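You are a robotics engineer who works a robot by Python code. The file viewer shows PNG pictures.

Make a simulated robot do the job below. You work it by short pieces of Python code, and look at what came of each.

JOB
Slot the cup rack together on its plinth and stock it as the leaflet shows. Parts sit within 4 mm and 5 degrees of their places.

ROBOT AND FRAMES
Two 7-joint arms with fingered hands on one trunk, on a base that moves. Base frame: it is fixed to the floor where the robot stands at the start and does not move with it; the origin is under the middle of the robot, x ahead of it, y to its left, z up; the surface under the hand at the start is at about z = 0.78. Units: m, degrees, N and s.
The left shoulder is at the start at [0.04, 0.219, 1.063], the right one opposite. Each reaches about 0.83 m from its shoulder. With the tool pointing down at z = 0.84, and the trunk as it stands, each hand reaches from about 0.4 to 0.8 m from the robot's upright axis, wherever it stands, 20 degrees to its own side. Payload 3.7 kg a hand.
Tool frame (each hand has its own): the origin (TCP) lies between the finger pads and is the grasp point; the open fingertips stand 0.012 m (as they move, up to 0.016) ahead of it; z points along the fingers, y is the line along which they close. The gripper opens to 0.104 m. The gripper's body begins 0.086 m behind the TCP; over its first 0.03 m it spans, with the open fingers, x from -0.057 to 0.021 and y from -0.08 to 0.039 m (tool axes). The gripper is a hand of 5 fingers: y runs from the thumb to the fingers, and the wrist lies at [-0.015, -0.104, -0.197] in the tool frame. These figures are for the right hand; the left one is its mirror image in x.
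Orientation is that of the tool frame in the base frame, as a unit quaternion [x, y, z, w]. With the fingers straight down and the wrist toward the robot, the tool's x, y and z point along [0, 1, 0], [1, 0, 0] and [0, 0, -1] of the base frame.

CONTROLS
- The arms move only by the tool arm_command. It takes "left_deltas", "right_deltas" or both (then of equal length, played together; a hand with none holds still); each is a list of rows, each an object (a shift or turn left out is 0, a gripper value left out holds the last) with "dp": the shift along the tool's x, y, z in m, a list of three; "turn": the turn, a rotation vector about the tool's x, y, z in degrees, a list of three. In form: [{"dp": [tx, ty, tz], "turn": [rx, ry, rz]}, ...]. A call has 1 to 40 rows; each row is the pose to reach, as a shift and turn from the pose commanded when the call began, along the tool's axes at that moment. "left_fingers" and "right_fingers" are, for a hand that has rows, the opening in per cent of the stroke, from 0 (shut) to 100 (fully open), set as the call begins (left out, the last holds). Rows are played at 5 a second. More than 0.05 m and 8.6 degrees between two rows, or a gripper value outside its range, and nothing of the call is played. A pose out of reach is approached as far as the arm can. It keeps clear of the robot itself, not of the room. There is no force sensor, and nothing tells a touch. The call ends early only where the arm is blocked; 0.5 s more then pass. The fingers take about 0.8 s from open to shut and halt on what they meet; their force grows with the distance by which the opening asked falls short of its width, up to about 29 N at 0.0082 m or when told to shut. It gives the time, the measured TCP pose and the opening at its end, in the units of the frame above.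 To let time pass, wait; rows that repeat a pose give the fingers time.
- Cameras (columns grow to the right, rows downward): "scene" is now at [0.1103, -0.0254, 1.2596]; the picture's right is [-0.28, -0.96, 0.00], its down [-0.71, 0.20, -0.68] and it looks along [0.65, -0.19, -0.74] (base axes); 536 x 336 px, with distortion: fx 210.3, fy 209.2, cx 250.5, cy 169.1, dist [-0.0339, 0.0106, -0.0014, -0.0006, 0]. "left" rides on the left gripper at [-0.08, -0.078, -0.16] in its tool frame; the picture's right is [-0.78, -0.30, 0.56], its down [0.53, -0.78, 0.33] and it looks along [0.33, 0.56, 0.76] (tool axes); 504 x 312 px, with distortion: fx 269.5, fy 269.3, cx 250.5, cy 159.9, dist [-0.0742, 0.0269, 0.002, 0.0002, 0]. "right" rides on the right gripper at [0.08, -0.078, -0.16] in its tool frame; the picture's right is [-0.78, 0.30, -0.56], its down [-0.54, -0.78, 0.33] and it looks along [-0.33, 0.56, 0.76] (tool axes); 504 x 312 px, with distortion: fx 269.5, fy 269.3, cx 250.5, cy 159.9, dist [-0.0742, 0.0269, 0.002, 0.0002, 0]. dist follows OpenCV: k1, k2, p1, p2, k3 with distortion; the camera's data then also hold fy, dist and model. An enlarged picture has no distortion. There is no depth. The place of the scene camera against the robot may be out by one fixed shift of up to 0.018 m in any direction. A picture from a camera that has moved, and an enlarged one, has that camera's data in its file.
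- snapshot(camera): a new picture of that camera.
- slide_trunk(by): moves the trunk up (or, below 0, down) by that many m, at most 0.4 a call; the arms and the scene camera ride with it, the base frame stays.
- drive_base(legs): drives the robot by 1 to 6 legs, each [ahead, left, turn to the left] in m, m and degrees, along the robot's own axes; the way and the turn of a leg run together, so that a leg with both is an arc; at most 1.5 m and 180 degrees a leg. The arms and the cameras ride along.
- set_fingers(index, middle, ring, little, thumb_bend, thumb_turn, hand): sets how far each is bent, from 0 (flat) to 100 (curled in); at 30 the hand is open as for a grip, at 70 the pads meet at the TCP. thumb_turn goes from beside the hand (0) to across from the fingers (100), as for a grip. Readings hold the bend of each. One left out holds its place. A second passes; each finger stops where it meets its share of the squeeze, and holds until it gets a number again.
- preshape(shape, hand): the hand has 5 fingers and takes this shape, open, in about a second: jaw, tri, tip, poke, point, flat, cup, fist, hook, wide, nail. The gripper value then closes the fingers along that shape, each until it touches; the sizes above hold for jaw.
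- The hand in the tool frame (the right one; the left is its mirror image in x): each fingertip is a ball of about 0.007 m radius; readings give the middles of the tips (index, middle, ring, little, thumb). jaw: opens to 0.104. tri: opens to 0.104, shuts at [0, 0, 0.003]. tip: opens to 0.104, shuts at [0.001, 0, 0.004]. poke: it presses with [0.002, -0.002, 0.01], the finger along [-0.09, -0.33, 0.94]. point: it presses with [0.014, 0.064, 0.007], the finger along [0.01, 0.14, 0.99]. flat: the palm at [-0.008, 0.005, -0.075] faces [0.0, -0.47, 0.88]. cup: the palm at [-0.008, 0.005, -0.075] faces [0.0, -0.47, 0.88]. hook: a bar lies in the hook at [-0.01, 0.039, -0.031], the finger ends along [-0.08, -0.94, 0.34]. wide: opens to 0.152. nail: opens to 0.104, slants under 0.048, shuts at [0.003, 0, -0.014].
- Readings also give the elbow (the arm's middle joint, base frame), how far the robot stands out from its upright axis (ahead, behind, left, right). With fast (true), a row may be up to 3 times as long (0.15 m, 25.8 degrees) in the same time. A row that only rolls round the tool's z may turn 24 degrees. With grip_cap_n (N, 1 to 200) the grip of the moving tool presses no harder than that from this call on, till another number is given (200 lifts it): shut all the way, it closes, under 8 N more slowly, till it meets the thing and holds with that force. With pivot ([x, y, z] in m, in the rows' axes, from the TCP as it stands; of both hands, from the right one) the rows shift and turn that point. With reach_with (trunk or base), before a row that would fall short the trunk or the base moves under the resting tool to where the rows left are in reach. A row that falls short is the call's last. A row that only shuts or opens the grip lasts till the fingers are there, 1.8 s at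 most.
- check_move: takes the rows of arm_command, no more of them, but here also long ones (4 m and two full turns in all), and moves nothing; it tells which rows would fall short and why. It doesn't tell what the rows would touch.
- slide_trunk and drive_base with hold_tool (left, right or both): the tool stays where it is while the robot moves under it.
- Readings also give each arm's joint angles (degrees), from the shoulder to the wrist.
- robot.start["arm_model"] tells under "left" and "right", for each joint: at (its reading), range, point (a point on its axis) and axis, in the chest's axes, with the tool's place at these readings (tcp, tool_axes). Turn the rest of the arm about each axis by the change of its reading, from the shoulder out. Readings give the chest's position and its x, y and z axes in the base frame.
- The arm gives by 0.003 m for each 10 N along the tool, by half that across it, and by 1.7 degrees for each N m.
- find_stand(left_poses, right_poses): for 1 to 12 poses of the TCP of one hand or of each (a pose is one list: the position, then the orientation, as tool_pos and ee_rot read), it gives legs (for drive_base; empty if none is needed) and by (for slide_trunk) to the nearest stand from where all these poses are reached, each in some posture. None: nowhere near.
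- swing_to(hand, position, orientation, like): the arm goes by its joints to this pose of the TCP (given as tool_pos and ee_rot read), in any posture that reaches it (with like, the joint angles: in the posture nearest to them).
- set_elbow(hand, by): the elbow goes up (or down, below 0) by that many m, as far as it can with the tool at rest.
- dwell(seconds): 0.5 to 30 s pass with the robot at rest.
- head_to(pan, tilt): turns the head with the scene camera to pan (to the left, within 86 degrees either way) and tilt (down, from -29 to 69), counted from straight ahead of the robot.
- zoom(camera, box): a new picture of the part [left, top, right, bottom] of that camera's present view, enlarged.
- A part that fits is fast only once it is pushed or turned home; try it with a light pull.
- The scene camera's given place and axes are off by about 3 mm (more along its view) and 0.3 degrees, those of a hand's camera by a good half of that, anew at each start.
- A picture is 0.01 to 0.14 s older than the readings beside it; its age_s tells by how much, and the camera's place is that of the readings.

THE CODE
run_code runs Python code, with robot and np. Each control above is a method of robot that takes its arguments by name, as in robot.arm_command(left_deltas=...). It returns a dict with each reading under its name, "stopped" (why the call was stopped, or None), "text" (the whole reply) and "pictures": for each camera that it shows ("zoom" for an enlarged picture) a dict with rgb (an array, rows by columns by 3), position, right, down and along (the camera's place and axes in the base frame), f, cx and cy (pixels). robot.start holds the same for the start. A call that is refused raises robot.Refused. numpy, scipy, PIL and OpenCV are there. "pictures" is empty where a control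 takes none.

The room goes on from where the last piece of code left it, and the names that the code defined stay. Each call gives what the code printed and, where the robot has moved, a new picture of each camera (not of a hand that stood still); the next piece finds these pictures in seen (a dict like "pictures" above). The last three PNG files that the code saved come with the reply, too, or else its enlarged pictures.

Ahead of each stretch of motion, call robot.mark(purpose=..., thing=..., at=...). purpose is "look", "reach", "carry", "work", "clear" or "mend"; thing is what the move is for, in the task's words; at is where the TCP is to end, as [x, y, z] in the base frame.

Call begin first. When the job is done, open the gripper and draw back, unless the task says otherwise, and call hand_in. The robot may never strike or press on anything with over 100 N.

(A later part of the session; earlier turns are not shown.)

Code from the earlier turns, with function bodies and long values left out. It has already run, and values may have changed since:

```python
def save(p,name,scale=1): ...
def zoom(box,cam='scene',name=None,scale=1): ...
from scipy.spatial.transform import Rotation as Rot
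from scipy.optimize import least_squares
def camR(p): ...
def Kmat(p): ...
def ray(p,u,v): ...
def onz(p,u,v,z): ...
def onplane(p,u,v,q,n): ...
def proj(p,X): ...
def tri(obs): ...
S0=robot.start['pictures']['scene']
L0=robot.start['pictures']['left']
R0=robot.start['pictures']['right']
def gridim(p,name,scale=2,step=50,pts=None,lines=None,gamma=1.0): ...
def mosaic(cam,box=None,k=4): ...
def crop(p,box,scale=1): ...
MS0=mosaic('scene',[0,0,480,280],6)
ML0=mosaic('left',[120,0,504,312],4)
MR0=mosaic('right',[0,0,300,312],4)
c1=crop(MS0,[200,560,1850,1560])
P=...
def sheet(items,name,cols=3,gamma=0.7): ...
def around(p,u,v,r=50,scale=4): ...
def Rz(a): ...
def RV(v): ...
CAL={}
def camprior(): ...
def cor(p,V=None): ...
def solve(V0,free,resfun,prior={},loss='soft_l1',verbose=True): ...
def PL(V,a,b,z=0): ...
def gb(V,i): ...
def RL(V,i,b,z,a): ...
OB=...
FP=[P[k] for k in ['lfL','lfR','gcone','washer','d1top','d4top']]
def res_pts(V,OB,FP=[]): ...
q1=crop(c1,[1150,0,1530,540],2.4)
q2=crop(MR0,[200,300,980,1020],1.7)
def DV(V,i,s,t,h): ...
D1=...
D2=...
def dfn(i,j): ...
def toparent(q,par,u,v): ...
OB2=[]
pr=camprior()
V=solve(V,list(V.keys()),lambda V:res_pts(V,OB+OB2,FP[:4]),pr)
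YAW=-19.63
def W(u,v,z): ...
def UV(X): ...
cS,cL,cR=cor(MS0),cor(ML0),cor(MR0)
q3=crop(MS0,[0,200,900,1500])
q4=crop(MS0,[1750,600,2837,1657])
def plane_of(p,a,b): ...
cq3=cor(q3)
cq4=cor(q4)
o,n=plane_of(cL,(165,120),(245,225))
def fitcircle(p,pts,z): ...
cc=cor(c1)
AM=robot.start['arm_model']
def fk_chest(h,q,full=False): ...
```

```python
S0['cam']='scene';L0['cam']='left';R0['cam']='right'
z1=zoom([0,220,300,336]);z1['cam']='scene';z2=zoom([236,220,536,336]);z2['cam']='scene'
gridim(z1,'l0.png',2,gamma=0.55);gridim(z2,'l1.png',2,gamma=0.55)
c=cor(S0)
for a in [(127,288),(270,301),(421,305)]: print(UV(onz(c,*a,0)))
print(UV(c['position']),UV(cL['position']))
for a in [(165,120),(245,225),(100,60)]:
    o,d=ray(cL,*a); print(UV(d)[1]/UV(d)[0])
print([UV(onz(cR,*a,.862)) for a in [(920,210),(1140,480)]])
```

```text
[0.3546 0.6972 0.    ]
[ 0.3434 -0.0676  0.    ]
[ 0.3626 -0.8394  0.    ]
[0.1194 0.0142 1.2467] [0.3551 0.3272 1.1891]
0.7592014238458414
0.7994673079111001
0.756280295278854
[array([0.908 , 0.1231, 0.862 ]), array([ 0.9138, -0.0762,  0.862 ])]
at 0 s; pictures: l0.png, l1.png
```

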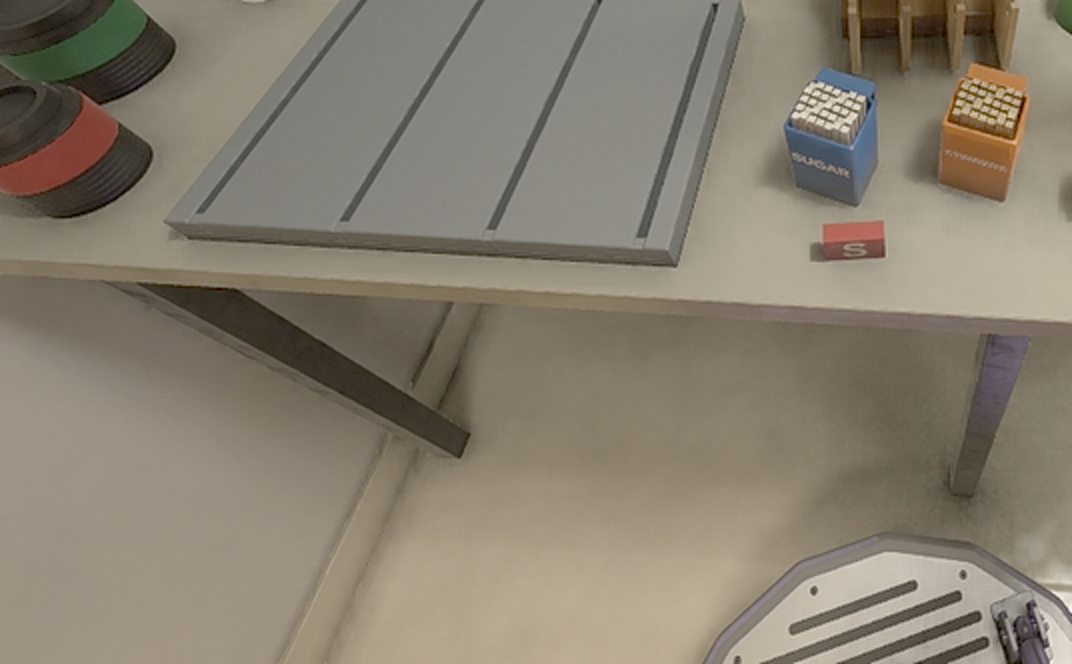

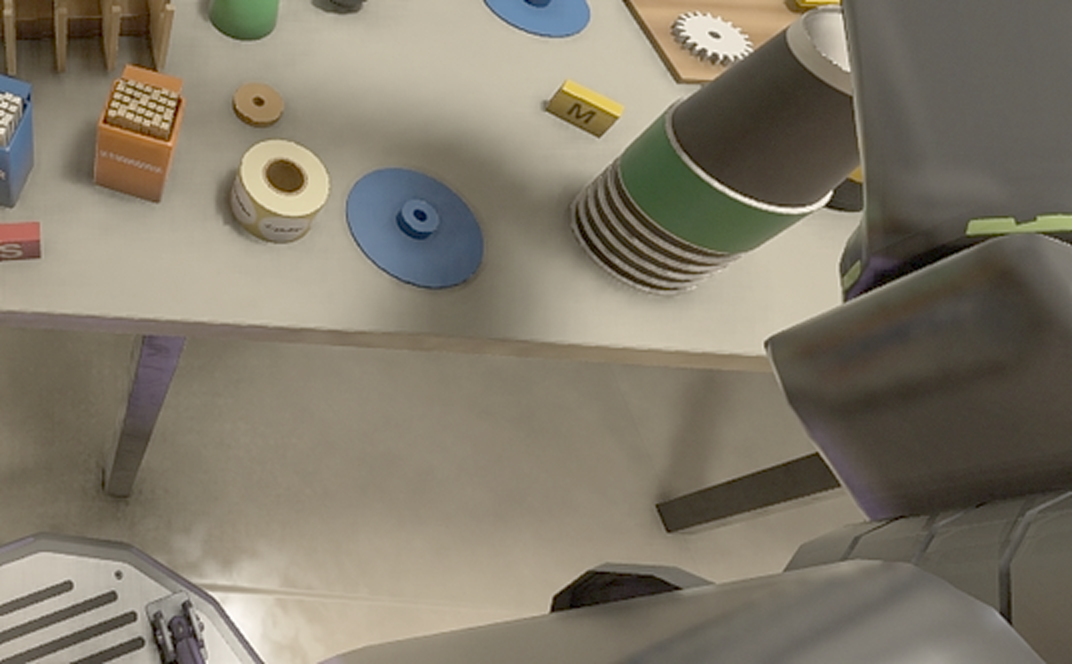

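```python
cz=cor(z1)
print([UV(onz(cz,u/2,v/2,0)) for u,v in [(478,310),(322,660)]],[UV(onz(cz,u/2,v/2,0.2)) for u,v in [(890,535),(800,563),(715,645)]])
LIM={h:np.array(AM[h]['range']) for h in AM}
def ik(h,pos,R,q0,wq=None,iters=80,qref=None):
    q=np.array(q0,float); lo,hi=LIM[h][:,0]+1,LIM[h][:,1]-1
    for it in range(iters):
        p,Rc,pts,ax=fk_chest(h,q,True)
        e=np.concatenate([pos-p,0.3*Rot.from_matrix(R@Rc.T).as_rotvec()])
        if np.linalg.norm(e)<1e-5: break
        J=np.concatenate([np.cross(ax,p-pts).T,0.3*ax.T])
        fr=np.ones(7)
        for _ in range(3):
            Jf=J*fr; dq=np.degrees(Jf.T@np.linalg.solve(Jf@Jf.T+1e-4*np.eye(6),e))
            bad=((q<=lo+1e-6)&(dq<0))|((q>=hi-1e-6)&(dq>0))
            if not bad.any(): break
            fr[bad]=0
        m=np.abs(dq).max()
        if m>15: dq*=15/m
        q=np.clip(q+dq,lo,hi)
    return q,np.linalg.norm(e)
def margin(h,q): return np.min(np.minimum(q-LIM[h][:,0],LIM[h][:,1]-q))
def toolR(ydir,tilt_y=0,tilt_x=0):
    "tool pointing down with its y along the table-frame bearing ydir (deg), then turned about own y and x"
    y=Rz(YAW+ydir)@np.array([1.,0,0]); z=np.array([0,0,-1.]); x=np.cross(y,z)
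    return np.stack([x,y,z],1)@RV([0,tilt_y,0])@RV([tilt_x,0,0])
def tochest(st,pos,R):
    u,v,hd,tz=st; Rb=Rz(YAW+hd); return Rb.T@(pos-W(u,v,1.0612+tz)),Rb.T@R
Q0={h:np.array(robot.start[h+'_joint angles']) for h in AM}
def evalpose(h,st,pos,R,q0=None):
    q0=Q0[h] if q0 is None else q0
    pc,Rc=tochest(st,pos,R); q,e=ik(h,pc,Rc,q0)
    el=fk_chest(h,q,True)[2][3]; el=UV(Rz(YAW+st[2])@el+W(st[0],st[1],1.0612+st[3]))
    return q,e,el
tasks=[('right','d4',W(.615,-.04,.91),toolR(96)),('right','d1',W(.605,.08,.91),toolR(96)),('right','g1',W(.45,.493,.91),toolR(90)),('right','g2',W(.45,.393,.91),toolR(90)),('right','g3',W(.45,.293,.91),toolR(90)),('right','g4',W(.45,.193,.91),toolR(90)),
('left','d1',W(.605,.08,.91),toolR(-84)),('left','d2',W(.61,.04,.91),toolR(-84)),('left','g1',W(.45,.493,.91),toolR(-90)),('left','g2',W(.45,.393,.91),toolR(-90)),
('left','r3',W(.68,.33,.81),toolR(4)),('left','rf',W(.34,.343,.85),toolR(0)),('right','r3',W(.68,.33,.81),toolR(4)),('right','rf',W(.34,.343,.85),toolR(0))]
for st in [(0,0,19.6,0),(0.03,0.15,0,0.05),(0.05,0.2,10,0.05),(0.05,0.18,20,0.05),(0.08,0.22,0,0.05)]:
    print(st)
    for h,n,p_,R_ in tasks:
        q,e,el=evalpose(h,st,p_,R_); print('  ',h,n,q.round(0),round(e,3),round(margin(h,q)),el.round(2))
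```

```text
[array([0.5621, 0.7594, 0.    ]), array([0.1103, 0.7596, 0.    ])] [array([0.2599, 0.0336, 0.2   ]), array([0.227 , 0.1359, 0.2   ]), array([0.1494, 0.2179, 0.2   ])]
(0, 0, 19.6, 0)
   right d4 [ 130.   43. -146.  111. -100.   16. -171.] 0.166 1 [ 0.36 -0.33  1.2 ]
   right d1 [ 123.   41. -131.  101.  -98.   25. -171.] 0.169 1 [ 0.38 -0.31  1.19]
   right g1 [  93.  -19.  -87.   41. -101.   48. -171.] 0.129 1 [0.35 0.02 1.08]
   right g2 [ 100.   -3.  -98.   57.  -86.   47. -171.] 0.108 1 [ 0.39 -0.05  1.11]
   right g3 [ 107.   10. -106.   80.  -79.   42. -171.] 0.067 1 [ 0.41 -0.13  1.15]
   right g4 [  91.   29.  -84.   97.  -95.   59. -171.] 0.065 1 [ 0.43 -0.23  1.07]
   left d1 [ 88. -16. -51.  18.  85. -87. -71.] 0.035 7 [0.28 0.22 1.06]
   left d2 [ 88. -17. -52.  18.  86. -84. -68.] 0.056 6 [0.28 0.22 1.06]
   left g1 [  89.   24.  -49.   18.   85. -114. -109.] 0.017 1 [0.2  0.43 1.07]
   left g2 [  79.   26.  -47.   46.   94. -111.  -85.] 0.0 4 [0.19 0.44 1.02]
   left r3 [ 80.  -1. -65.  18.  62. -51.   2.] 0.018 16 [0.27 0.3  1.02]
   left rf [ 47.  59. -42. 127.  56. -80.  36.] 0.0 17 [0.01 0.51 0.95]
   right r3 [  82.  -22.  -76.    3. -141.   58. -124.] 0.1 1 [0.33 0.03 1.03]
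   right rf [  92.  -22.  -96.   69. -119.   99.  -67.] 0.032 1 [0.33 0.03 1.07]
(0.03, 0.15, 0, 0.05)
   right d4 [ 119.   35. -146.  106. -116.    4. -171.] 0.194 1 [ 0.31 -0.24  1.23]
   right d1 [ 108.   13. -146.   55. -163.  -59. -104.] 0.077 1 [ 0.37 -0.13  1.19]
   right g1 [  92.  -16.  -93.   59.  -99.   47. -171.] 0.148 1 [0.37 0.04 1.12]
   right g2 [  99.   -4. -101.   79.  -89.   40. -171.] 0.076 1 [ 0.38 -0.03  1.16]
   right g3 [  97.   18.  -98.   96.  -96.   45. -171.] 0.131 1 [ 0.37 -0.15  1.15]
   right g4 [ 103.   28. -106.  112.  -97.   39. -171.] 0.085 1 [ 0.35 -0.2   1.17]
   left d1 [ 75.   0. -55.  49.  81. -78. -44.] 0.0 23 [0.38 0.35 1.04]
   left d2 [ 78.  -8. -55.  38.  80. -75. -47.] 0.0 15 [0.38 0.31 1.06]
   left g1 [ 47.  64. -31.  91. 108. -96. -68.] 0.0 19 [0.19 0.65 1.02]
   left g2 [ 50.  56. -36. 102. 102. -90. -52.] 0.0 25 [0.22 0.62 1.  ]
   left r3 [ 60.  26. -56.  72.  34. -70.  42.] 0.0 45 [0.33 0.49 0.98]
   left rf [ 34.  54. -47. 143.  35. -97.  65.] 0.047 1 [0.19 0.62 0.95]
   right r3 [  80.  -22.  -99.   26. -122.   53. -120.] 0.038 1 [0.35 0.07 1.06]
   right rf [  77.  -20.  -95.   97. -136.  107.  -68.] 0.0 3 [0.35 0.06 1.05]
(0.05, 0.2, 10, 0.05)
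   right d4 [ 123.   62. -146.  121. -126.   19. -171.] 0.214 1 [ 0.31 -0.26  1.18]
   right d1 [ 124.   42. -146.  115. -109.   12. -171.] 0.158 1 [ 0.37 -0.17  1.23]
   right g1 [  97.   -2. -100.   76.  -88.   44. -171.] 0.047 1 [0.43 0.08 1.15]
   right g2 [ 102.   15. -105.   96.  -87.   40. -171.] 0.043 1 [ 0.44 -0.02  1.17]
   right g3 [ 112.   30. -117.  112.  -87.   32. -171.] 0.055 1 [ 0.41 -0.1   1.21]
   right g4 [ 124.   45. -131.  126.  -95.   27. -171.] 0.08 1 [ 0.36 -0.18  1.23]
   left d1 [ 89. -22. -90.  23. 119. -66. -56.] 0.002 1 [0.36 0.34 1.11]
   left d2 [ 91. -22. -96.  28. 124. -59. -51.] 0.024 1 [0.36 0.34 1.11]
   left g1 [ 56.  47. -40.  93. 101. -97. -60.] 0.0 18 [0.2  0.68 1.  ]
   left g2 [ 58.  38. -45. 100.  96. -91. -46.] 0.0 24 [0.24 0.64 0.99]
   left r3 [ 64.   8. -63.  62.  32. -69.  44.] 0.0 31 [0.33 0.5  0.98]
   left rf [  49.   34.  -68.  143.   28. -108.   74.] 0.022 1 [0.23 0.62 0.94]
   right r3 [  70.    0.  -73.   54. -148.   72. -118.] 0.0 16 [0.42 0.06 1.01]
   right rf [  82.   -7.  -98.  115. -128.  112.  -52.] 0.0 3 [0.42 0.1  1.07]
(0.05, 0.18, 20, 0.05)
   right d4 [ 125.   59. -146.  116. -111.   27. -171.] 0.211 1 [ 0.4  -0.21  1.2 ]
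   right d1 [ 127.   54. -146.  120. -108.   22. -171.] 0.15 1 [ 0.4  -0.19  1.22]
   right g1 [ 101.    4. -106.   79.  -83.   40. -171.] 0.032 1 [0.46 0.09 1.17]
   right g2 [  97.   21. -100.   99.  -90.   45. -171.] 0.001 1 [ 0.48 -0.    1.15]
   right g3 [ 104.   38. -108.  116.  -90.   41. -171.] 0.007 1 [ 0.46 -0.1   1.17]
   right g4 [ 123.   54. -131.  130.  -93.   32. -171.] 0.044 1 [ 0.41 -0.19  1.21]
   left d1 [ 92. -22. -98.  34. 127. -59. -55.] 0.039 1 [0.33 0.37 1.12]
   left d2 [ 92. -22. -98.  38. 125. -54. -49.] 0.066 1 [0.33 0.37 1.12]
   left g1 [  64.   33.  -46.   79.   98. -101.  -67.] 0.0 14 [0.19 0.64 1.01]
   left g2 [ 63.  26. -50.  89.  95. -94. -54.] 0.0 21 [0.22 0.61 0.99]
   left r3 [ 68.  -6. -65.  46.  36. -61.  35.] 0.0 17 [0.3  0.45 1.  ]
   left rf [  49.   33.  -68.  142.   29. -102.   66.] 0.0 2 [0.16 0.62 0.94]
   right r3 [  68.   12.  -71.   65. -149.   78. -113.] 0.0 15 [0.45 0.04 1.  ]
   right rf [  85.   -2.  -99.  117. -124.  112.  -44.] 0.0 3 [0.45 0.13 1.08]
(0.08, 0.22, 0, 0.05)
   right d4 [ 120.   45. -146.  115. -122.   11. -171.] 0.207 1 [ 0.33 -0.22  1.21]
   right d1 [ 123.   31. -146.  114. -110.    6. -171.] 0.158 1 [ 0.36 -0.15  1.25]
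   right g1 [  90.   -8.  -91.   77.  -98.   51. -171.] 0.085 1 [0.43 0.06 1.11]
   right g2 [ 106.    7. -108.   96.  -84.   35. -171.] 0.069 1 [ 0.42 -0.02  1.19]
   right g3 [ 101.   27. -103.  113.  -94.   43. -171.] 0.076 1 [ 0.41 -0.13  1.16]
   right g4 [ 134.   26. -143.  126.  -89.    9. -171.] 0.07 1 [ 0.34 -0.13  1.3 ]
   left d1 [ 73.  -4. -59.  58.  77. -75. -31.] 0.0 19 [0.42 0.4  1.03]
   left d2 [ 76. -12. -59.  46.  76. -73. -34.] 0.0 11 [0.42 0.36 1.05]
   left g1 [ 40.  67. -29. 110. 109. -87. -54.] 0.0 28 [0.22 0.73 1.02]
   left g2 [ 48.  54. -37. 117.  98. -85. -37.] 0.0 27 [0.27 0.69 0.99]
   left r3 [ 58.  23. -61.  84.  29. -79.  54.] 0.0 36 [0.38 0.55 0.96]
   left rf [  63.   31.  -87.  143.   36. -114.   99.] 0.066 1 [0.37 0.59 0.99]
   right r3 [  70.   -8.  -77.   54. -147.   71. -119.] 0.0 15 [0.41 0.06 1.01]
   right rf [  82.  -14. -100.  117. -128.  111.  -52.] 0.0 4 [0.42 0.1  1.07]
at 0 s; pictures: none, as the robot has not moved
```

```python
def ik2(h,pos,R,q0,n=25):
    "IK, then slide in the null space away from joint limits"
    q,e=ik(h,pos,R,q0,iters=40)
    if e>2e-3: return q,e
    mid=LIM[h].mean(1); half=(LIM[h][:,1]-LIM[h][:,0])/2
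    for it in range(n):
        p,Rc,pts,ax=fk_chest(h,q,True)
        J=np.concatenate([np.cross(ax,p-pts).T,0.3*ax.T]); nv=np.linalg.svd(J)[2][-1]
        g=np.exp(-(q-LIM[h][:,0])/12)*(-1)+np.exp(-(LIM[h][:,1]-q)/12)+2e-4*(q-Q0[h])*np.array([1,1,1,0,0,0,0])
        s=-(g@nv)
        if abs(s)<0.003: break
        q,e=ik(h,pos,R,q+nv*np.clip(s*60,-5,5),iters=6)
    return q,e
def evalpose(h,st,pos,R,q0=None):
    q0=Q0[h] if q0 is None else q0
    pc,Rc=tochest(st,pos,R); q,e=ik2(h,pc,Rc,q0,8)
    el=fk_chest(h,q,True)[2][3]; el=UV(Rz(YAW+st[2])@el+W(st[0],st[1],1.0612+st[3]))
    return q,e,el
print(toolR(-90,15).round(2)[:,2]@Rz(YAW))
tasks=[('left','d4',W(.62,-.04,.91),toolR(-84,15)),('left','d4up',W(.62,-.04,.96),toolR(-84,15)),('left','g1',W(.455,.493,.92),toolR(-90,15)),('left','g4',W(.455,.193,.92),toolR(-90,15)),
('left','r3',W(.68,.33,.81),toolR(4)),('left','rf',W(.34,.343,.85),toolR(0)),('left','rfup',W(.34,.343,.9),toolR(0)),('left','rmid',W(.435,.343,.96),toolR(0)),('right','r3',W(.68,.33,.81),toolR(4)),('right','rf',W(.34,.343,.88),toolR(0)),('right','rf1',W(.34,.443,.88),toolR(0)),('right','rmid',W(.435,.343,.96),toolR(0))]
for st in [(0.0,0.12,0,0.1),(0.03,0.12,0,0.15),(0.05,0.15,0,0.15),(0.05,0.15,10,0.15),(0.03,0.08,10,0.12)]:
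    print(st)
    for h,n,p_,R_ in tasks:
        q,e,el=evalpose(h,st,p_,R_); print('  ',h,n,q.round(0),round(e,3),round(margin(h,q)),el.round(2))
```

```text
[ 0.2563 -0.0041 -0.97  ]
(0.0, 0.12, 0, 0.1)
   left d4 [ 80. -17. -71.  23.  87. -55. -57.] 0.0 6 [0.33 0.23 1.12]
   left d4up [ 84. -16. -71.  26.  87. -59. -53.] 0.0 7 [0.34 0.23 1.14]
   left g1 [ 42.  70. -36.  89. 110. -77. -86.] 0.0 38 [0.13 0.63 1.08]
   left g4 [ 57.  40. -57. 109.  78. -68. -36.] 0.0 35 [0.26 0.53 1.03]
   left r3 [ 60.  23. -57.  55.  36. -58.  35.] 0.0 46 [0.3  0.45 1.02]
   left rf [ 26.  66. -52. 143.  24. -80.  70.] 0.003 1 [0.11 0.62 1.04]
   left rfup [ 33.  65. -46. 143.  38. -86.  65.] 0.021 1 [0.13 0.62 1.05]
   left rmid [ 61.  61. -57. 130.  51. -87.  62.] 0.0 14 [0.19 0.61 1.09]
   right r3 [  74.  -22. -100.   24. -127.   46. -118.] 0.082 1 [0.31 0.04 1.08]
   right rf [  67.  -22.  -90.   86. -149.  105.  -81.] 0.004 1 [0.3  0.04 1.05]
   right rf1 [  70.  -22.  -93.   76. -139.  105.  -70.] 0.162 1 [0.31 0.04 1.07]
   right rmid [  94.  -21.  -95.   72. -121.   88.  -85.] 0.0 2 [0.33 0.04 1.18]
(0.03, 0.12, 0, 0.15)
   left d4 [ 72. -10. -75.  40.  79. -51. -46.] 0.0 13 [0.36 0.27 1.12]
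   left d4up [ 77.  -8. -74.  45.  79. -55. -42.] 0.0 15 [0.37 0.27 1.15]
   left g1 [ 29.  75. -35.  94. 112. -68. -91.] 0.0 47 [0.13 0.64 1.14]
   left g4 [ 50.  42. -59. 114.  71. -63. -35.] 0.0 30 [0.26 0.54 1.06]
   left r3 [ 53.  25. -58.  61.  32. -55.  40.] 0.0 48 [0.31 0.46 1.04]
   left rf [ 17.  67. -59. 142.  10. -74.  76.] 0.0 2 [0.12 0.62 1.08]
   left rfup [ 22.  67. -51. 143.  24. -78.  69.] 0.027 1 [0.13 0.63 1.09]
   left rmid [ 47.  63. -55. 136.  41. -84.  65.] 0.0 8 [0.19 0.61 1.11]
   right r3 [  64.  -22.  -80.   25. -152.   48. -118.] 0.076 1 [0.33 0.04 1.09]
   right rf [  53.  -22.  -91.   86. -163.  106.  -84.] 0.004 1 [0.3  0.04 1.04]
   right rf1 [  53.  -22.  -91.   82. -163.   94.  -84.] 0.083 1 [0.3  0.04 1.04]
   right rmid [  87.  -22.  -98.   76. -128.   90.  -79.] 0.0 1 [0.35 0.04 1.19]
(0.05, 0.15, 0, 0.15)
   left d4 [ 73. -13. -78.  41.  77. -49. -41.] 0.0 10 [0.38 0.28 1.12]
   left d4up [ 77. -11. -77.  46.  78. -54. -37.] 0.0 12 [0.39 0.29 1.15]
   left g1 [ 27.  78. -36. 103. 112. -62. -86.] 0.0 41 [0.14 0.68 1.15]
   left g4 [ 50.  39. -62. 117.  66. -64. -28.] 0.0 27 [0.29 0.56 1.05]
   left r3 [ 52.  25. -60.  68.  28. -59.  46.] 0.0 48 [0.32 0.49 1.04]
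   left rf [ 17.  60. -62. 143.   5. -81.  75.] 0.011 1 [0.15 0.63 1.05]
   left rfup [ 25.  58. -57. 143.  19. -87.  71.] 0.043 1 [0.18 0.63 1.05]
   left rmid [ 53.  59. -63. 140.  38. -89.  72.] 0.0 4 [0.24 0.63 1.11]
   right r3 [  64.  -22.  -81.   24. -150.   50. -119.] 0.045 1 [0.35 0.07 1.09]
   right rf [  74.  -22. -106.   94. -138.  100.  -61.] 0.0 1 [0.36 0.07 1.13]
   right rf1 [  52.  -22.  -92.   86. -163.  100.  -82.] 0.062 1 [0.31 0.07 1.04]
   right rmid [  89.  -17. -100.   87. -126.   91.  -72.] 0.0 6 [0.39 0.04 1.21]
(0.05, 0.15, 10, 0.15)
   left d4 [ 74. -22. -84.  35.  85. -46. -46.] 0.03 1 [0.35 0.29 1.13]
   left d4up [ 79. -22. -82.  37.  87. -50. -44.] 0.025 1 [0.35 0.29 1.16]
   left g1 [ 43.  59. -44.  95. 102. -73. -83.] 0.0 42 [0.13 0.66 1.1 ]
   left g4 [ 56.  27. -67. 109.  69. -64. -34.] 0.0 35 [0.27 0.54 1.05]
   left r3 [ 58.  10. -66.  52.  31. -53.  40.] 0.0 33 [0.31 0.46 1.05]
   left rf [ 27.  51. -67. 140.  10. -82.  68.] 0.0 4 [0.11 0.62 1.03]
   left rfup [ 33.  50. -63. 143.  20. -90.  65.] 0.013 1 [0.13 0.62 1.03]
   left rmid [ 60.  46. -69. 132.  39. -88.  67.] 0.0 12 [0.21 0.62 1.1 ]
   right r3 [  67.  -22.  -85.   11. -140.   47. -122.] 0.005 1 [0.36 0.12 1.1 ]
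   right rf [  82.  -17. -110.  100. -129.   98.  -49.] 0.0 6 [0.4  0.1  1.16]
   right rf1 [  53.  -22.  -88.   79. -163.  109.  -79.] 0.034 1 [0.33 0.12 1.04]
   right rmid [  92.   -8. -102.   95. -123.   93.  -65.] 0.0 15 [0.42 0.06 1.22]
(0.03, 0.08, 10, 0.12)
   left d4 [ 77. -20. -78.  30.  91. -53. -58.] 0.0 3 [0.33 0.23 1.12]
   left d4up [ 82. -18. -77.  34.  92. -57. -53.] 0.0 5 [0.34 0.24 1.15]
   left g1 [ 52.  59. -45.  80. 107. -82. -93.] 0.0 33 [0.13 0.59 1.09]
   left g4 [ 57.  35. -60. 107.  80. -68. -44.] 0.0 37 [0.23 0.51 1.04]
   left r3 [ 61.  14. -61.  48.  39. -52.  28.] 0.0 37 [0.29 0.41 1.04]
   left rf [ 26.  65. -55. 139.  24. -71.  61.] 0.0 5 [0.06 0.59 1.05]
   left rfup [ 31.  65. -48. 143.  35. -78.  58.] 0.003 1 [0.07 0.59 1.06]
   left rmid [ 57.  55. -57. 127.  49. -83.  53.] 0.0 17 [0.15 0.58 1.09]
   right r3 [  72.  -22.  -94.   18. -133.   49. -115.] 0.05 1 [0.35 0.05 1.09]
   right rf [  63.  -22.  -90.   82. -152.  109.  -75.] 0.001 1 [0.33 0.05 1.05]
   right rf1 [  60.  -22.  -84.   72. -156.  111.  -75.] 0.15 1 [0.33 0.05 1.04]
   right rmid [  93.  -19.  -98.   74. -121.   91.  -76.] 0.0 4 [0.37 0.04 1.19]
at 0 s; pictures: none, as the robot has not moved
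```

```python
def T_A(td,tr): return [('left','d4',W(.62,-.04,.91),toolR(-84,td)),('left','d4up',W(.62,-.04,.96),toolR(-84,td)),('left','d1',W(.61,.08,.91),toolR(-84,td)),('left','g1',W(.455,.493,.93),toolR(-90,td)),('left','g4',W(.455,.193,.92),toolR(-90,td)),
('left','r3',W(.68,.33,.81),toolR(4,tr)),('left','rf',W(.34,.343,.85),toolR(0,tr)),('left','rfup',W(.35,.343,.9),toolR(0,tr)),('left','rmid',W(.42,.343,.97),toolR(0,tr))]
print(toolR(0,15).round(2)[:,2]@Rz(YAW))
for st,td,tr in [((0.0,0.0,0,0.12),10,0),((0.01,0.0,-5,0.12),0,0),((0.02,-0.03,0,0.12),0,0),((0.0,0.03,0,0.12),15,0),((0.0,0.0,0,0.06),10,0)]:
    print(st,td,tr)
    for h,n,p_,R_ in T_A(td,tr):
        q,e,el=evalpose(h,st,p_,R_); print('  ',h,n,q.round(0),round(e,3),round(margin(h,q)),el.round(2))
```

```text
[ 0.0041  0.2563 -0.97  ]
(0.0, 0.0, 0, 0.12) 10 0
   left d4 [ 72.   4. -63.  45.  83. -64. -56.] 0.0 27 [0.34 0.22 1.09]
   left d4up [ 77.   4. -63.  48.  84. -68. -52.] 0.0 27 [0.35 0.23 1.12]
   left d1 [ 67.  21. -58.  60.  85. -69. -59.] 0.0 44 [0.32 0.32 1.07]
   left g1 [  56.   68.  -48.   59.  112.  -93. -106.] 0.0 22 [0.16 0.51 1.12]
   left g4 [ 50.  53. -48. 103.  93. -72. -55.] 0.0 41 [0.2  0.46 1.06]
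   left r3 [ 58.  30. -50.  46.  46. -50.  16.] 0.0 44 [0.28 0.36 1.04]
   left rf [ 19.  93. -54. 134.  26. -44.  72.] 0.0 10 [0.05 0.54 1.19]
   left rfup [ 25.  97. -50. 137.  40. -47.  65.] 0.0 7 [0.04 0.54 1.21]
   left rmid [ 38.  83. -38. 127.  60. -66.  45.] 0.0 17 [0.08 0.53 1.15]
(0.01, 0.0, -5, 0.12) 0 0
   left d4 [ 72.   8. -59.  43.  87. -71. -54.] 0.0 31 [0.37 0.22 1.09]
   left d4up [ 76.   9. -59.  46.  88. -75. -50.] 0.0 32 [0.38 0.22 1.12]
   left d1 [ 67.  25. -56.  58.  90. -76. -56.] 0.0 39 [0.35 0.31 1.08]
   left g1 [  58.   73.  -54.   56.  115.  -98. -102.] 0.0 17 [0.19 0.5  1.13]
   left g4 [ 48.  58. -46. 102. 100. -77. -52.] 0.0 38 [0.23 0.46 1.07]
   left r3 [ 51.  40. -48.  59.  45. -52.  23.] 0.0 57 [0.29 0.39 1.04]
   left rf [ 25. 102. -69. 138.  14. -40.  87.] 0.0 6 [0.08 0.53 1.23]
   left rfup [ 32. 107. -64. 141.  32. -40.  75.] 0.0 3 [0.06 0.52 1.25]
   left rmid [ 35. 100. -43. 132.  62. -53.  53.] 0.0 12 [0.08 0.53 1.22]
(0.02, -0.03, 0, 0.12) 0 0
   left d4 [ 73.   5. -61.  42.  88. -72. -57.] 0.0 28 [0.36 0.2  1.1 ]
   left d4up [ 77.   6. -61.  44.  90. -76. -53.] 0.0 29 [0.37 0.21 1.12]
   left d1 [ 68.  22. -57.  54.  91. -78. -61.] 0.0 37 [0.34 0.29 1.08]
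   left g1 [  70.   64.  -65.   43.  113. -103. -109.] 0.0 12 [0.21 0.47 1.14]
   left g4 [ 52.  55. -49.  98. 101. -79. -57.] 0.0 36 [0.22 0.44 1.07]
   left r3 [ 55.  35. -49.  52.  48. -50.  15.] 0.0 50 [0.28 0.36 1.04]
   left rf [ 25. 100. -65. 133.  22. -35.  76.] 0.0 11 [0.05 0.5  1.22]
   left rfup [ 30. 105. -60. 136.  39. -37.  65.] 0.0 8 [0.03 0.5  1.24]
   left rmid [ 34.  94. -39. 127.  65. -54.  44.] 0.0 17 [0.06 0.51 1.2 ]
(0.0, 0.03, 0, 0.12) 15 0
   left d4 [ 72.   2. -67.  49.  79. -58. -52.] 0.0 25 [0.34 0.24 1.09]
   left d4up [ 76.   3. -65.  51.  80. -63. -48.] 0.0 26 [0.35 0.25 1.12]
   left d1 [ 66.  20. -60.  65.  80. -64. -55.] 0.0 43 [0.32 0.34 1.07]
   left g1 [  45.   71.  -38.   71.  113.  -85. -102.] 0.0 30 [0.13 0.54 1.11]
   left g4 [ 49.  52. -50. 108.  86. -67. -51.] 0.0 36 [0.2  0.49 1.06]
   left r3 [ 58.  28. -53.  49.  43. -51.  22.] 0.0 47 [0.29 0.39 1.04]
   left rf [ 18.  87. -51. 137.  25. -52.  72.] 0.0 7 [0.06 0.57 1.16]
   left rfup [ 24.  91. -46. 140.  38. -56.  67.] 0.0 4 [0.06 0.57 1.18]
   left rmid [ 41.  78. -40. 129.  57. -72.  49.] 0.0 15 [0.1  0.56 1.13]
(0.0, 0.0, 0, 0.06) 10 0
   left d4 [ 78.   4. -63.  48.  84. -68. -52.] 0.0 27 [0.35 0.23 1.06]
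   left d4up [ 83.   4. -62.  47.  86. -72. -50.] 0.0 27 [0.35 0.22 1.09]
   left d1 [ 73.  22. -57.  62.  86. -74. -55.] 0.0 41 [0.33 0.32 1.04]
   left g1 [  68.   70.  -54.   60.  114.  -97. -101.] 0.0 18 [0.16 0.51 1.09]
   left g4 [ 58.  54. -48. 105.  97. -77. -51.] 0.0 38 [0.21 0.47 1.03]
   left r3 [ 61.  33. -51.  54.  47. -58.  19.] 0.0 52 [0.28 0.38 1.  ]
   left rf [ 27. 100. -51. 139.  41. -46.  66.] 0.0 5 [0.03 0.53 1.16]
   left rfup [ 33. 102. -45. 139.  57. -51.  57.] 0.0 5 [0.02 0.53 1.17]
   left rmid [ 47.  82. -35. 126.  69. -76.  42.] 0.0 18 [0.09 0.53 1.1 ]
at 0 s; pictures: none, as the robot has not moved
```

```python
from scipy.spatial.transform import Slerp
ST=dict(robot.start); CMD={}
def meas(h,r=None):
    r=ST if r is None else r
    return np.array(r[h+'_tool_pos'],float),Rot.from_quat(r[h+'_ee_rot']).as_matrix()
def upd(r):
    global ST
    ST={**ST,**{k:v for k,v in r.items() if k!='pictures'}}
    if r.get('stopped'): print('STOPPED',r['stopped'])
    return r
def sync(hs=('left','right')):
    for h in hs: CMD[h]=meas(h)
def rdiff(Ra,Rb): return np.degrees(Rot.from_matrix(Ra@Rb.T).as_rotvec())
def show(hs=('left','right')):
    for h in hs:
        p,R=meas(h); print(h,'uv',UV(p),'err mm',(UV(p-CMD[h][0])*1000).round(1),'deg',UV(rdiff(R,CMD[h][1])).round(2),'w',ST[h+'_gripper_width'],'q',ST[h+'_joint angles'],'elb',UV(ST[h+'_elbow']).round(2),'bend',ST[h+'_bend'])
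    b=ST['robot x, y, heading'];print('t',ST['t'],'base',UV([b[0],b[1],0])[:2],round(b[2]-YAW,2),'chest',UV(ST['chest position']),'out',ST['stands out'])
def plan(start,wps,vmax=0.21,acc=0.35):
    """wps: list of (pos,R,blend radius,speed limit of the leg before it); returns poses at 5 Hz"""
    K=0.045/7.6
    Pp=[np.array(start[0])]+[np.array(w[0],float) for w in wps]; Rs=[start[1]]
    for w in wps: Rs.append(Rs[-1] if w[1] is None else w[1])
    n=len(wps); Ls=np.array([max(np.linalg.norm(Pp[i+1]-Pp[i]),K*np.linalg.norm(rdiff(Rs[i+1],Rs[i])),1e-6) for i in range(n)])
    S=np.concatenate([[0],np.cumsum(Ls)]); sl=Slerp(S,Rot.from_matrix(np.array(Rs)))
    def lin(s):
        s=min(max(s,0),S[-1]); return np.array([np.interp(s,S,[p[k] for p in Pp]) for k in range(3)]),sl(s).as_matrix()
    def mix(a,b,t): return a[0]*(1-t)+b[0]*t,RV(rdiff(b[1],a[1])*t)@a[1]
    br=[min(wps[i][2] if len(wps[i])>2 else 0,Ls[i]*0.5,Ls[i+1]*0.5) for i in range(n-1)]
    ss=np.unique(np.concatenate([np.linspace(0,S[-1],max(30,int(S[-1]/0.002))),S])); Q=[];vl=[]
    for s in ss:
        q=lin(s)
        for i,b in enumerate(br):
            if b>0 and abs(s-S[i+1])<b:
                t=(s-S[i+1]+b)/(2*b); a,c,d=lin(S[i+1]-b),lin(S[i+1]),lin(S[i+1]+b); q=mix(mix(a,c,t),mix(c,d,t),t)
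        Q.append(q); i=min(np.searchsorted(S,s,side='right')-1,n-1); vl.append(wps[i][3] if len(wps[i])>3 else vmax)
    ds=np.array([max(np.linalg.norm(Q[i+1][0]-Q[i][0]),K*np.linalg.norm(rdiff(Q[i+1][1],Q[i][1])),1e-9) for i in range(len(Q)-1)])
    v=np.array(vl,float); v[0]=v[-1]=0.0
    for i,b in enumerate(br):
        if b==0: j=np.argmin(abs(ss-S[i+1])); v[j]=min(v[j],0.03)
    for i in range(len(ds)): v[i+1]=min(v[i+1],np.sqrt(v[i]**2+2*acc*ds[i]))
    for i in range(len(ds))[::-1]: v[i]=min(v[i],np.sqrt(v[i+1]**2+2*acc*ds[i]))
    T=np.concatenate([[0],np.cumsum(ds/np.maximum((v[1:]+v[:-1])/2,1e-6))]); N=max(1,int(np.ceil(T[-1]/0.2)))
    out=[]
    for t in np.linspace(0,T[-1],N+1)[1:]:
        i=min(np.searchsorted(T,t,side='right')-1,len(ds)-1); out.append(mix(Q[i],Q[i+1],(t-T[i])/(T[i+1]-T[i])))
    return out
def torows(start,poses):
    p0,R0_=start
    return [dict(dp=[float(a) for a in R0_.T@(p-p0)],turn=[float(a) for a in np.degrees(Rot.from_matrix(R0_.T@R).as_rotvec())]) for p,R in poses]
def check(h,wps,**kw):
    ps=plan(CMD[h],wps,**kw); ps=ps if len(ps)<=40 else [ps[int(i)] for i in np.linspace(0,len(ps)-1,40)]
    r=robot.check_move(**{h+'_deltas':torows(CMD[h],ps)}); print(len(ps),r['text']); return r
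def play(poses,fingers={},**kw):
    N=max(len(v) for v in poses.values())
    poses={h:v+[v[-1]]*(N-len(v)) for h,v in poses.items()}
    for i in range(0,N,40):
        a={h+'_deltas':torows(CMD[h],v[i:i+40]) for h,v in poses.items()}
        if i==0: a.update({h+'_fingers':float(f) for h,f in fingers.items() if f is not None})
        r=upd(robot.arm_command(**a,**kw))
        for h,v in poses.items(): CMD[h]=v[i:i+40][-1]
        if r['stopped']: print(r['text']); break
    return r
def move(h,wps,f=None,vmax=0.21,**kw): return play({h:plan(CMD[h],wps,vmax)},{h:f},**kw)
def grip(h,f,n=1,**kw): return play({h:[CMD[h]]*n},{h:f},**kw)
def mark(purpose,thing,at): robot.mark(purpose=purpose,thing=thing,at=[float(a) for a in at])
def tag(p,cam):
    p['cam']=cam; p['head']=ST['robot x, y, heading'][2]; return p
def snap(cam): return tag(robot.snapshot(camera=cam)['pictures'][cam],cam)
def mos(cam,box=None,k=4): return tag(mosaic(cam,box,k),cam)
mark('reach','divider',W(0.525,0.271,1.147))
upd(robot.slide_trunk(by=0.12))
upd(robot.drive_base(legs=[[0,0,-19.63]]))
r=upd(robot.head_to(pan=20,tilt=52))
sync(); show(); print(r['text'])
```

```text
left uv [0.5257 0.2697 1.1467] err mm [0. 0. 0.] deg [0. 0. 0.] w 0.1033 q [78.8, 47.7, -41.3, 101.8, 61.5, -103.7, 37.1] elb [0.26 0.44 1.16] bend [30.0, 30.0, 30.0, 30.0, 30.0, 97.0]
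right uv [ 0.4752 -0.2422  1.2105] err mm [0. 0. 0.] deg [0. 0. 0.] w 0.1036 q [92.1, 47.0, -45.9, 105.9, -108.9, 111.5, -133.8] elb [ 0.27 -0.44  1.2 ] bend [30.0, 30.0, 30.0, 30.0, 30.0, 97.0]
t 5.1 base [-0.0015  0.0002] -0.17 chest [0.0027 0.0003 1.1819] out [0.6, 0.329, 0.524, 0.52]
t: 5.1
left_tool_pos: [0.5857, 0.0774, 1.1467]
left_ee_rot: [0.818, 0.575, -0.001, 0.0]
left_gripper_width: 0.1033
left_shape: jaw
left_bend: [30.0, 30.0, 30.0, 30.0, 30.0, 97.0]
left_fingertips: [[-0.0059, 0.0579, 0.0029], [0.011, 0.0589, 0.0041], [0.0287, 0.0602, 0.0004], [0.0429, 0.0568, -0.0193], [-0.0017, -0.0585, 0.0021]]
left_joint angles: [78.8, 47.7, -41.3, 101.8, 61.5, -103.7, 37.1]
left_elbow: [0.3978, 0.3279, 1.1558]
right_tool_pos: [0.3662, -0.3878, 1.2105]
right_ee_rot: [0.818, 0.575, -0.001, 0.0]
right_gripper_width: 0.1036
right_shape: jaw
right_bend: [30.0, 30.0, 30.0, 30.0, 30.0, 97.0]
right_fingertips: [[0.006, 0.0585, 0.0034], [-0.011, 0.06, 0.0038], [-0.0285, 0.0591, 0.0], [-0.0429, 0.0571, -0.0186], [0.0003, -0.0587, 0.0018]]
right_joint angles: [92.1, 47.0, -45.9, 105.9, -108.9, 111.5, -133.8]
right_elbow: [0.1014, -0.5053, 1.205]
trunk travel left (down, up): [-0.42, 0.051]
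robot x, y, heading: [-0.0013, 0.0007, -19.8]
stands out: [0.6, 0.329, 0.524, 0.52]
chest position: [0.0026, -0.0006, 1.1819]
chest axes: [[0.941, -0.3385, -0.0024], [0.3385, 0.941, -0.0001], [0.0023, -0.0007, 1.0]]
head pan, tilt: [20.1, 52.0]
at 5 s; pictures: scene, right, left
```

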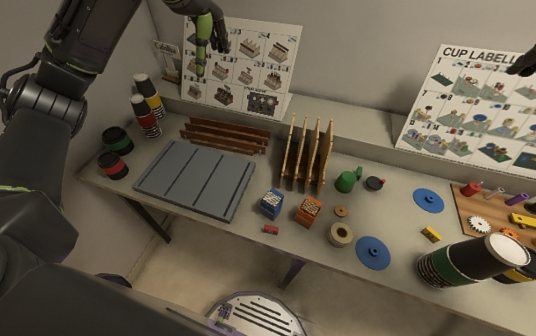

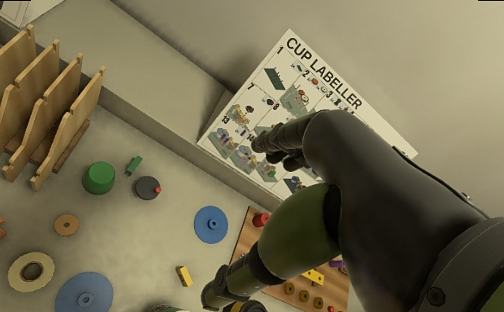

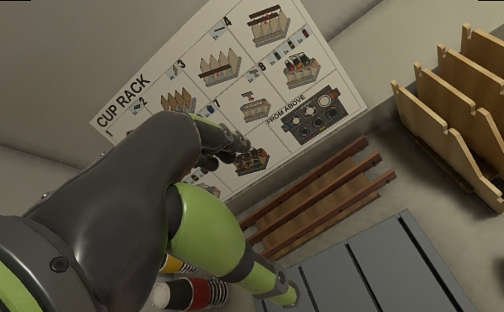

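```python
MS1=mos('scene',[60,60,536,300],5); ML1=mos('left',[230,0,504,312],4); MR1=mos('right',[0,0,260,312],4)
def div_profile(V):
    L,H,lo,sh=V['DL'],V['DH'],V['Dlo'],V['Dsh']; w=0.0033;c=0.003
    pr=[(0,0),(0,lo)]
    def slot(s,h): return [(s-w-c,h),(s-w,h-c),(s-w,h-.02),(s+w,h-.02),(s+w,h-c),(s+w+c,h)]
    pr+=slot(V.get('s1',.0117),lo)+[(V.get('Dkn',.0445),lo),(sh,H)]+slot(V.get('s2',.1058),H)+slot(V.get('s3',.1995),H)+[(L,H),(L,0),(0,0)]
    return pr
def div_lines(V,i): return [[DV(V,i,s,t*V['DT']/2,h) for s,h in div_profile(V)] for t in (1,-1)]
def pl_lines(V):
    D,L=V['D']/2,V['L']/2
    out=[[PL(V,a,b) for a,b in [(D,L),(D,-L),(-D,-L),(-D,L),(D,L)]]]
    for i in range(1,5): out.append([PL(V,a*V['gl']/2,gb(V,i)+b*V['gw']/2) for a,b in [(1,1),(1,-1),(-1,-1),(-1,1),(1,1)]])
    return out
def fitview(p,X,pad=30,w=900):
    a=proj(cor(p),X); b=[*(a.min(0)-pad),*(a.max(0)+pad)]
    H,W_=p['rgb'].shape[:2]; b=[max(b[0],0),max(b[1],0),min(b[2],W_),min(b[3],H)]
    return crop(p,b,round(min(w/(b[2]-b[0]),w/(b[3]-b[1])),2))
LN=pl_lines(V)+sum([div_lines(V,i) for i in range(1,5)],[])
allp=np.concatenate([np.array(l) for l in LN])
gridim(cor(fitview(MS1,allp,w=1600)),'l0.png',1,lines=LN,gamma=0.7)
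gridim(cor(ML1),'l1.png',1,lines=LN,gamma=0.7);gridim(cor(MR1),'l2.png',1,lines=LN,gamma=0.7)
```

```text
at 5 s; pictures: l0.png, l1.png, l2.png
```

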